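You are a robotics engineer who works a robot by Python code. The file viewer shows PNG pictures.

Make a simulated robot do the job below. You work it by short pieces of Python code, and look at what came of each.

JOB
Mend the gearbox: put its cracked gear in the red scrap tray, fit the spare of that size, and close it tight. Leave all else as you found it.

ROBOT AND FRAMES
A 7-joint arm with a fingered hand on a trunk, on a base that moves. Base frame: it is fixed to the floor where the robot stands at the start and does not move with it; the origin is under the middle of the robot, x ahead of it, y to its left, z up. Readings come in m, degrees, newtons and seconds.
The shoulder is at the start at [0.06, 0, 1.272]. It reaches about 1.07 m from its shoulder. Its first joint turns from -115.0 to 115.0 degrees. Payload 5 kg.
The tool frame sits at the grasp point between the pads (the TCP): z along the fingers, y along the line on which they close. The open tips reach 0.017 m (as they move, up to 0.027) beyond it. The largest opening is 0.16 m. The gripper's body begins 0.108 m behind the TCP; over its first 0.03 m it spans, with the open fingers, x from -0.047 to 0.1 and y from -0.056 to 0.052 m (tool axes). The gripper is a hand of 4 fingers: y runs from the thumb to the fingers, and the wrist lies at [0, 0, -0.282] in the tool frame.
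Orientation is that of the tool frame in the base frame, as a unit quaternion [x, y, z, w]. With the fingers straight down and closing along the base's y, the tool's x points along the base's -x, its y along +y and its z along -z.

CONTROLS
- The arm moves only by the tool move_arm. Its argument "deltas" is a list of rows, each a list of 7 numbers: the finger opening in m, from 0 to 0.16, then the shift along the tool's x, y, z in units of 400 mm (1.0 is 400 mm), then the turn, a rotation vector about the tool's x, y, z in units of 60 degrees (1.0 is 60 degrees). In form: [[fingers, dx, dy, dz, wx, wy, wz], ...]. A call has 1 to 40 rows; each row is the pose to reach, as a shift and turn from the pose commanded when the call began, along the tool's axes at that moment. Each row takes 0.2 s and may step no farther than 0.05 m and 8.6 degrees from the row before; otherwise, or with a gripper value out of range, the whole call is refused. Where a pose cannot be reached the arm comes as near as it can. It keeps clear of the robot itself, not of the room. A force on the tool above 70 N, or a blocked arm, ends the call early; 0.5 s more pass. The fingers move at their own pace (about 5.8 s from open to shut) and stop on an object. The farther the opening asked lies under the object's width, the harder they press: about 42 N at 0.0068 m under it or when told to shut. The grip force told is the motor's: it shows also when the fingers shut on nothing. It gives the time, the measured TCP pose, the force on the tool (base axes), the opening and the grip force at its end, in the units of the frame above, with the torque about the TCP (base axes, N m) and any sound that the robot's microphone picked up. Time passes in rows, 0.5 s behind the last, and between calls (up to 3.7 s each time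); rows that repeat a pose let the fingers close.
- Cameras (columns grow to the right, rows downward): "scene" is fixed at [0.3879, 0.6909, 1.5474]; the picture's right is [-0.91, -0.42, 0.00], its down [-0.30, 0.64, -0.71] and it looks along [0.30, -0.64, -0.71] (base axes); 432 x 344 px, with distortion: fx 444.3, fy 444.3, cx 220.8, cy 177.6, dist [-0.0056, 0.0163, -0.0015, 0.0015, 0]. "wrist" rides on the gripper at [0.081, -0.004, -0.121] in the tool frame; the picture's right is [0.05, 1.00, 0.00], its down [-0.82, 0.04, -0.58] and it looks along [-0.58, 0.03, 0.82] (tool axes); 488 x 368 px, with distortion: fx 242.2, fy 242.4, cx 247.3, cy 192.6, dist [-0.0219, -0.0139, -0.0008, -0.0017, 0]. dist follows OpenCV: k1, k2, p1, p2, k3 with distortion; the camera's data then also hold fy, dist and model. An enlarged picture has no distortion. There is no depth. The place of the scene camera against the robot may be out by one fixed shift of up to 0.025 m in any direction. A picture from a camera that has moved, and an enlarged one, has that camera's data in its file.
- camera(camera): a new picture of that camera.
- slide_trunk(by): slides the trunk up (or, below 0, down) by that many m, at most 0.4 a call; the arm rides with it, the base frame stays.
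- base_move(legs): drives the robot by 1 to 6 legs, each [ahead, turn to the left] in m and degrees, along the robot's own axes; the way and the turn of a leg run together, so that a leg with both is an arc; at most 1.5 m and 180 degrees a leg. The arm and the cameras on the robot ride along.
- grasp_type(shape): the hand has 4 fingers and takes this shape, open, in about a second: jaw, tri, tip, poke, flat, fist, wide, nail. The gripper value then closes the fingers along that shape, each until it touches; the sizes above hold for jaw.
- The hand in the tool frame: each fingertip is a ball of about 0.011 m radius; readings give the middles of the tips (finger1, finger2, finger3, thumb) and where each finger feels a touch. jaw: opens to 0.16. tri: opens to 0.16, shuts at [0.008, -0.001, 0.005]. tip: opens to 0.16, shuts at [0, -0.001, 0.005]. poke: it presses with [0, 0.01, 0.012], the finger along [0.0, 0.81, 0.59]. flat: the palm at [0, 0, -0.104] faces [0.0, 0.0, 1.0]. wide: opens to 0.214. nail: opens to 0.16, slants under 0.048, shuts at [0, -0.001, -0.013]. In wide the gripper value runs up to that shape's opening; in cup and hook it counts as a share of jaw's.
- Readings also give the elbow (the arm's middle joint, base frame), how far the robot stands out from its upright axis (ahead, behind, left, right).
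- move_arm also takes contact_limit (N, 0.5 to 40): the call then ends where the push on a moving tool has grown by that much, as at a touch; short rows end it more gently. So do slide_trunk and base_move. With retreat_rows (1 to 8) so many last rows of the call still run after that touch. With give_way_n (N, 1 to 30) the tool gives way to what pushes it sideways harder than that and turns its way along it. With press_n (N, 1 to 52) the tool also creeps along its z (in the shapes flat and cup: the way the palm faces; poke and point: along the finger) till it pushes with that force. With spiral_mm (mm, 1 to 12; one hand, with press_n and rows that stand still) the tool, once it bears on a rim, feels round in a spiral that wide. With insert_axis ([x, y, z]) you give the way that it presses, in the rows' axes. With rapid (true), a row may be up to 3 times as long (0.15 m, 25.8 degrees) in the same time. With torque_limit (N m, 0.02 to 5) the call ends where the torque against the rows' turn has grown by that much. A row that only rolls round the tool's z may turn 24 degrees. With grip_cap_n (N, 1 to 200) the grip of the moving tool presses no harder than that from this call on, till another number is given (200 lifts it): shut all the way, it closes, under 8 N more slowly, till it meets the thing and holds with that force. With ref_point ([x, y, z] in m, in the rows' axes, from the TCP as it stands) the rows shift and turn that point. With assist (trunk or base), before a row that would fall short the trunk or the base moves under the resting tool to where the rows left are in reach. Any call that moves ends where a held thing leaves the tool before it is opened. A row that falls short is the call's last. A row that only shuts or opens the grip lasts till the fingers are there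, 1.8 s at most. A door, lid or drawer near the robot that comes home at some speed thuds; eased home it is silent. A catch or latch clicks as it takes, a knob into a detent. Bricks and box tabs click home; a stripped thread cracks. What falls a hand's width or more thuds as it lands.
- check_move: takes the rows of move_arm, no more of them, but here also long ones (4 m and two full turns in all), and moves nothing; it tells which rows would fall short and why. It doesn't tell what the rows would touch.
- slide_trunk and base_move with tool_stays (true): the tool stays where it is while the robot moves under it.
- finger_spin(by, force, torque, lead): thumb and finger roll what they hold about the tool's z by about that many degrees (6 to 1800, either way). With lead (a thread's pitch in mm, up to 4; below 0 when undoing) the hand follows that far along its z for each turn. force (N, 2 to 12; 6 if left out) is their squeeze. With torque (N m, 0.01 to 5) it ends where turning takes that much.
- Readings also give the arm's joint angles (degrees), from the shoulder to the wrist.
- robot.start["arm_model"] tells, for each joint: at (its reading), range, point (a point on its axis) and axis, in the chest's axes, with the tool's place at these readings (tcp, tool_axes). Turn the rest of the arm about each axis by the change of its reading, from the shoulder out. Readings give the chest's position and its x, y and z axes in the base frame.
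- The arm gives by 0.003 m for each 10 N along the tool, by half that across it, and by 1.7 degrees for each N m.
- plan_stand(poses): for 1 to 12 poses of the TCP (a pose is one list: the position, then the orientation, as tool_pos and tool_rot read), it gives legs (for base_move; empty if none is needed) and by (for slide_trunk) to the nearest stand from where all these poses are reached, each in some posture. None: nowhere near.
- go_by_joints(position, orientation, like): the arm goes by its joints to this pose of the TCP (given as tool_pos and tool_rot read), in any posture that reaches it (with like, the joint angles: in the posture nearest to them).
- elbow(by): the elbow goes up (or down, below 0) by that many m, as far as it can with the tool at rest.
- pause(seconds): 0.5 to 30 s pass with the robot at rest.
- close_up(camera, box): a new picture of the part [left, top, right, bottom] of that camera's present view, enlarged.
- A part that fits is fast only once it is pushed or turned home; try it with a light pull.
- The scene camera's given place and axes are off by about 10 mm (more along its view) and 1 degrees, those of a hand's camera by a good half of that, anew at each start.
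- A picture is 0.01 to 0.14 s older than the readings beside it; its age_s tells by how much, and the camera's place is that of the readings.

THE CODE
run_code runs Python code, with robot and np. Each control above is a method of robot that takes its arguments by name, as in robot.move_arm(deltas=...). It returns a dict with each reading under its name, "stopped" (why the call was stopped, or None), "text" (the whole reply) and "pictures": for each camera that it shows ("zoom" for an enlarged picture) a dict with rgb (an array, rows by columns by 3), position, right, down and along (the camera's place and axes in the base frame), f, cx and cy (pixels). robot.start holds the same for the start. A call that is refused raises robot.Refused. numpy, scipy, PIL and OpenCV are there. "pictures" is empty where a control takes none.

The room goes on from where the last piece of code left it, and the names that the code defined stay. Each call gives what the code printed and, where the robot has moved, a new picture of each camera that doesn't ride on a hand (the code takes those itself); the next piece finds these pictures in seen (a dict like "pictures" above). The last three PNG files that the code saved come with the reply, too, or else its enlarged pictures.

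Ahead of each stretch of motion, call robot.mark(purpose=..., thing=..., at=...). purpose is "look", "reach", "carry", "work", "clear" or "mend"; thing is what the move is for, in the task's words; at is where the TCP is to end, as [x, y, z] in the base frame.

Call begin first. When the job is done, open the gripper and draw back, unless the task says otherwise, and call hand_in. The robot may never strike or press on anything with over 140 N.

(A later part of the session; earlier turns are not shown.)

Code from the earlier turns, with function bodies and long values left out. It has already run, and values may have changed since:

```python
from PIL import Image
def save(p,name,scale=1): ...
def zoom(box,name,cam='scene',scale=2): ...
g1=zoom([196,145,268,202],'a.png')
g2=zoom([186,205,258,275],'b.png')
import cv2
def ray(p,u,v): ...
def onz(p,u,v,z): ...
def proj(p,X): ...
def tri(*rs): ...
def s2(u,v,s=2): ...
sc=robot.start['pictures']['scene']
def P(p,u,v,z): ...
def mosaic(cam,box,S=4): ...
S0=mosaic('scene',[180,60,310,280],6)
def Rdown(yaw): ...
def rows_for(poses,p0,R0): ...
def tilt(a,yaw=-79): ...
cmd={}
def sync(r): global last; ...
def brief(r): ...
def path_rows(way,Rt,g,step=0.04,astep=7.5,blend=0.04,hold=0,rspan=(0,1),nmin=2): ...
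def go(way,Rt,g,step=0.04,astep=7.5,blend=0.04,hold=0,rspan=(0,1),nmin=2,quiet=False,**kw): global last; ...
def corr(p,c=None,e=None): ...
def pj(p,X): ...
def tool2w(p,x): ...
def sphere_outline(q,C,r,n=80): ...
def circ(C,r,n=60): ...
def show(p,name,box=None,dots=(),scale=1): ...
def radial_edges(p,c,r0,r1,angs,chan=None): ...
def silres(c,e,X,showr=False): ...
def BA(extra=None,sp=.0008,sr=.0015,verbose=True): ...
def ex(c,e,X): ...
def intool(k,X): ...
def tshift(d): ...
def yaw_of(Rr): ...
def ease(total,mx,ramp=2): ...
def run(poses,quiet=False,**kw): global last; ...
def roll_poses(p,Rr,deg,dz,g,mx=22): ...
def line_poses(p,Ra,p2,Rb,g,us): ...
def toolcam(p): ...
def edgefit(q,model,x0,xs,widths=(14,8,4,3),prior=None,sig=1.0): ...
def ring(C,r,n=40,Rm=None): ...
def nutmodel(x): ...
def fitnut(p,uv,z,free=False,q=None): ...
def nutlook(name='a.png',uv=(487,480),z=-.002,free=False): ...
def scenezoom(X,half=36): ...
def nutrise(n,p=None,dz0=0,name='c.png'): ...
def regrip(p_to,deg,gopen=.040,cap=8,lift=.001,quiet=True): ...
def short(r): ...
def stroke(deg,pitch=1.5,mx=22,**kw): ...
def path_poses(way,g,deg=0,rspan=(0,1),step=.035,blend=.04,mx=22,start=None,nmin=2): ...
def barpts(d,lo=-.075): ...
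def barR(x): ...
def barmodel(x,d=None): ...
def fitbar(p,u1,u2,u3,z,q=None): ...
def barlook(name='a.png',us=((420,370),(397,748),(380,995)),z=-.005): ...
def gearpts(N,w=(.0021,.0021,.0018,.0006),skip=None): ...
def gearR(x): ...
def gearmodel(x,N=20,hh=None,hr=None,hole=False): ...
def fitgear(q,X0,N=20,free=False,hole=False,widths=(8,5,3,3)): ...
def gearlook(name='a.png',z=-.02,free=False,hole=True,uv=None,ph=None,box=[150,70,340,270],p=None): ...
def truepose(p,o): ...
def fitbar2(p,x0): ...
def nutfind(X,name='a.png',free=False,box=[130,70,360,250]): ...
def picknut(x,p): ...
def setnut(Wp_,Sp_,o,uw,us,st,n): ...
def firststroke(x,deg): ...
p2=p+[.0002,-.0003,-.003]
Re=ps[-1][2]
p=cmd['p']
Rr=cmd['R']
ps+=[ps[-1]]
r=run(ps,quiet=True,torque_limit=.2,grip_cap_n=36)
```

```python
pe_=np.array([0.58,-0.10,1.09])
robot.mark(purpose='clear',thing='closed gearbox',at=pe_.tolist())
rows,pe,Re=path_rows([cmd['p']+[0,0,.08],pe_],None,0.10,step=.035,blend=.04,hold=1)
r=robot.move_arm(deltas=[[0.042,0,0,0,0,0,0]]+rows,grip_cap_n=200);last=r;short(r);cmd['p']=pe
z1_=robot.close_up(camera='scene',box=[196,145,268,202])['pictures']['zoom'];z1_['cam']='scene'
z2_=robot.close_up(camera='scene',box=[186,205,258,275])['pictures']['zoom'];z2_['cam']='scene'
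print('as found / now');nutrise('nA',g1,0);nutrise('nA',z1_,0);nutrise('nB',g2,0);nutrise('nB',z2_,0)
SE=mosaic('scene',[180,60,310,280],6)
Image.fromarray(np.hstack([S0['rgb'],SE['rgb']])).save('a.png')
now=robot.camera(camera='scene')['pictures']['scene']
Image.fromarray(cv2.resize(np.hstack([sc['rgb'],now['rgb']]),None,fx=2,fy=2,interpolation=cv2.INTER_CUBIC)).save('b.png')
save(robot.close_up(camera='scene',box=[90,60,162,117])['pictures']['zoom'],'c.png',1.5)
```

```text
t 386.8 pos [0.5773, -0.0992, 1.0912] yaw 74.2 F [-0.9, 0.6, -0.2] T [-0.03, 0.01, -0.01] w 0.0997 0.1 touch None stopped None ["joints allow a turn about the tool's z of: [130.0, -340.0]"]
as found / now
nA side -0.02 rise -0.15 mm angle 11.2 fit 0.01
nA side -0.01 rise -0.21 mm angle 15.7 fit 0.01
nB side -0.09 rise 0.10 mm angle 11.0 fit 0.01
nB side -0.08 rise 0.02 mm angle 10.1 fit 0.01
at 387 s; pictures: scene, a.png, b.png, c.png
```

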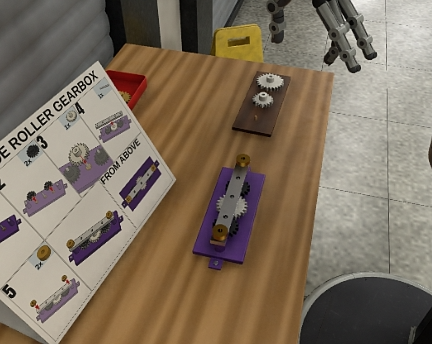

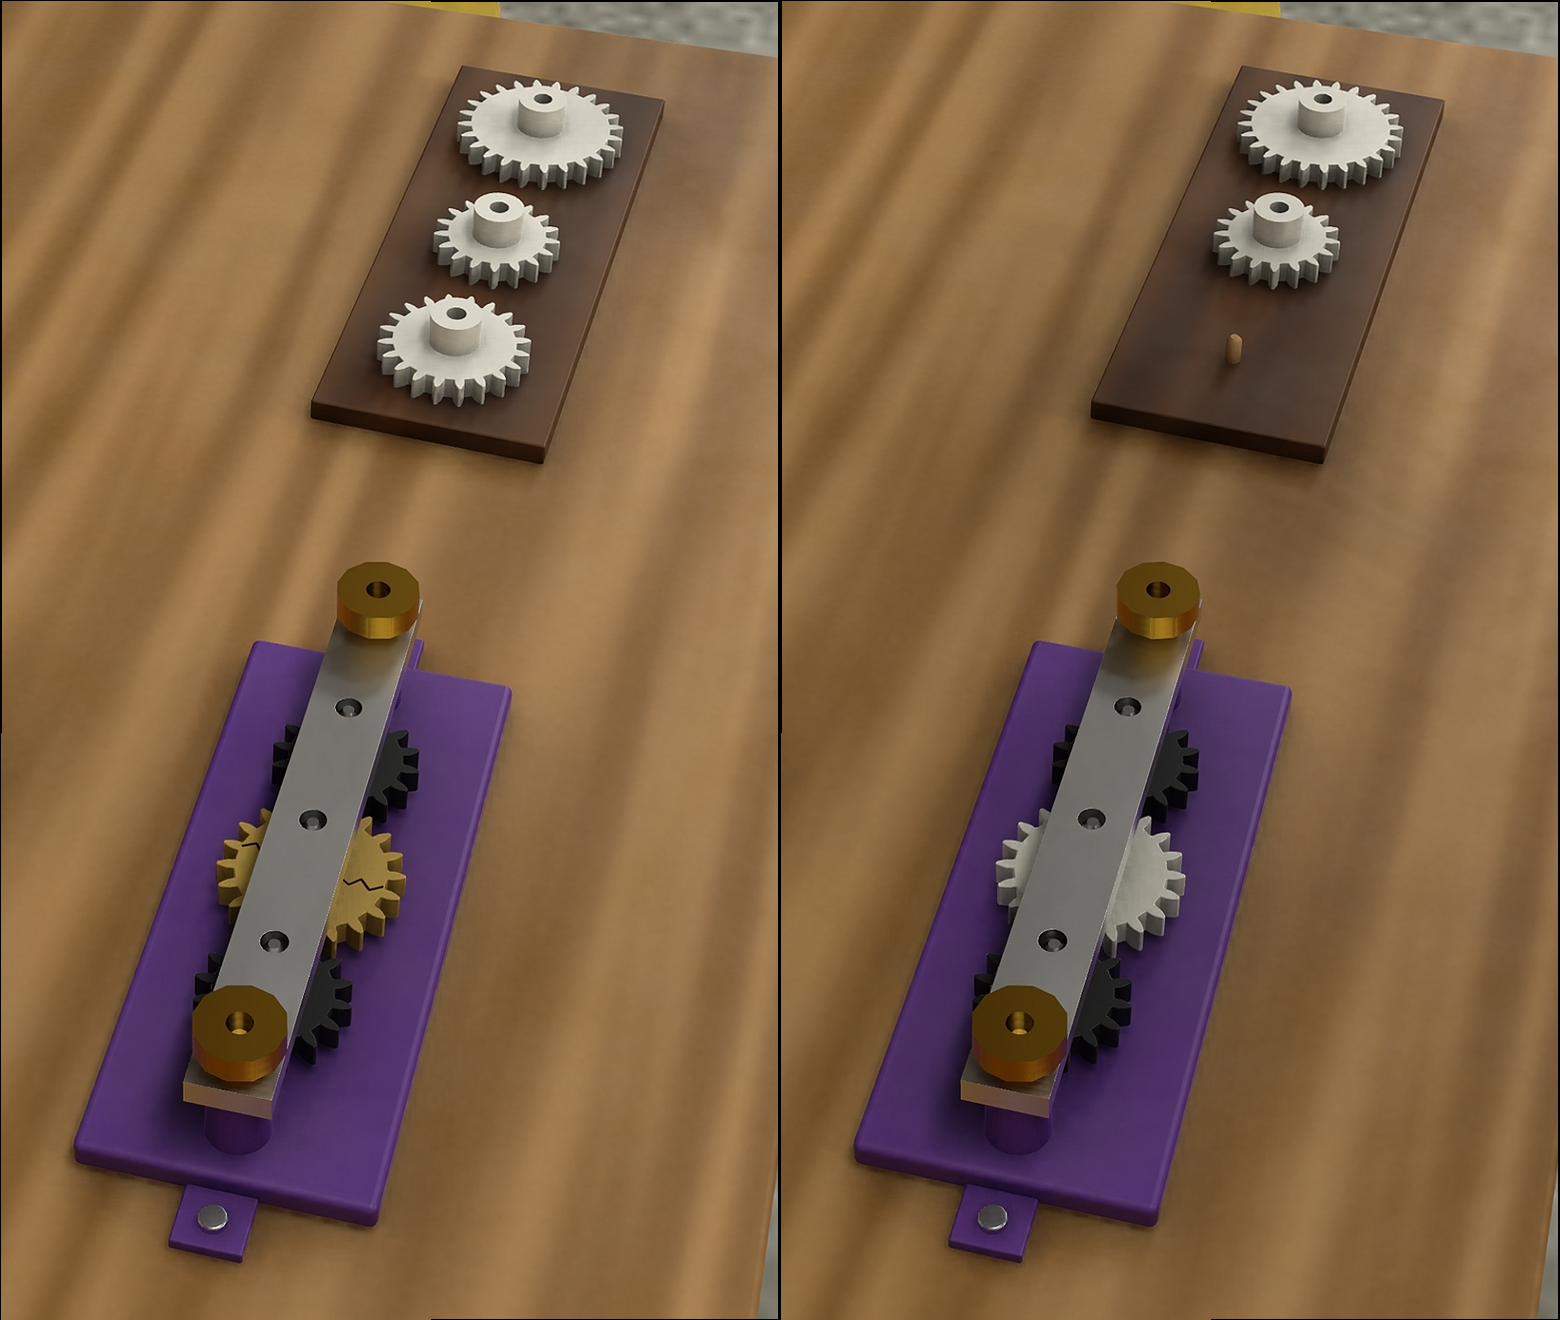

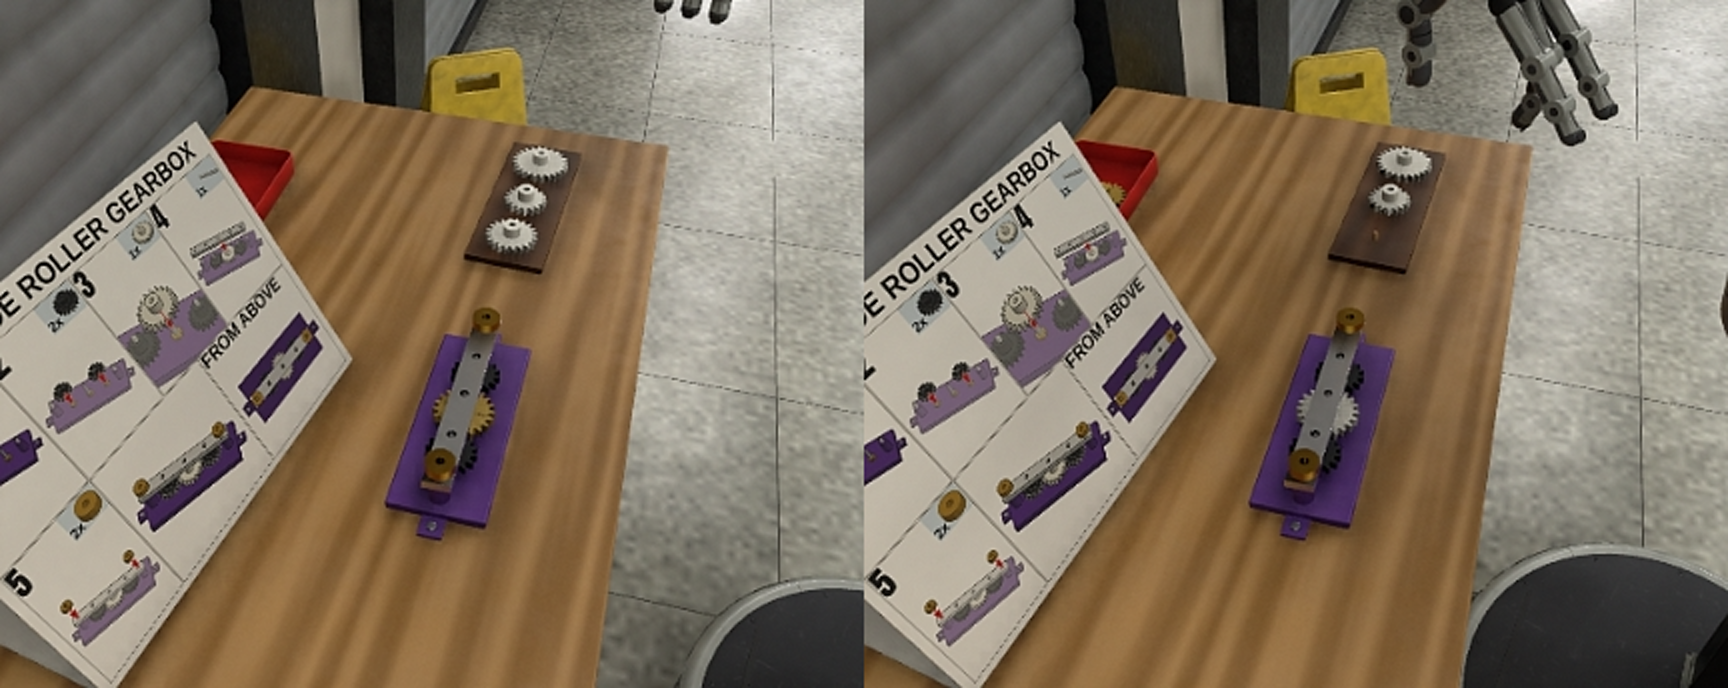

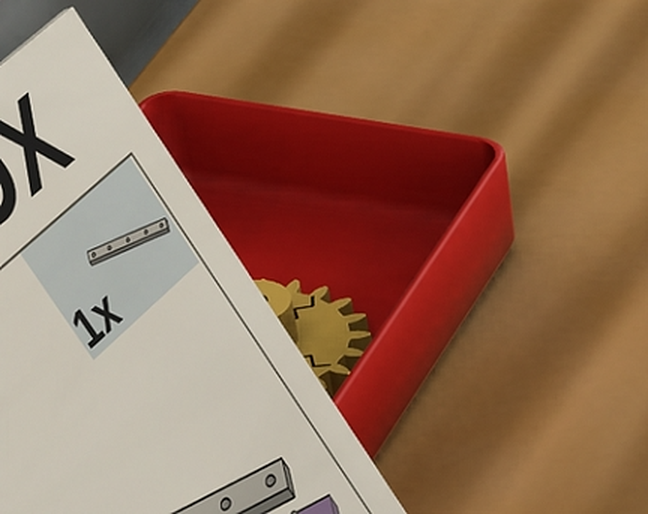

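Request:
hand_in()

```text
Handed in.
```

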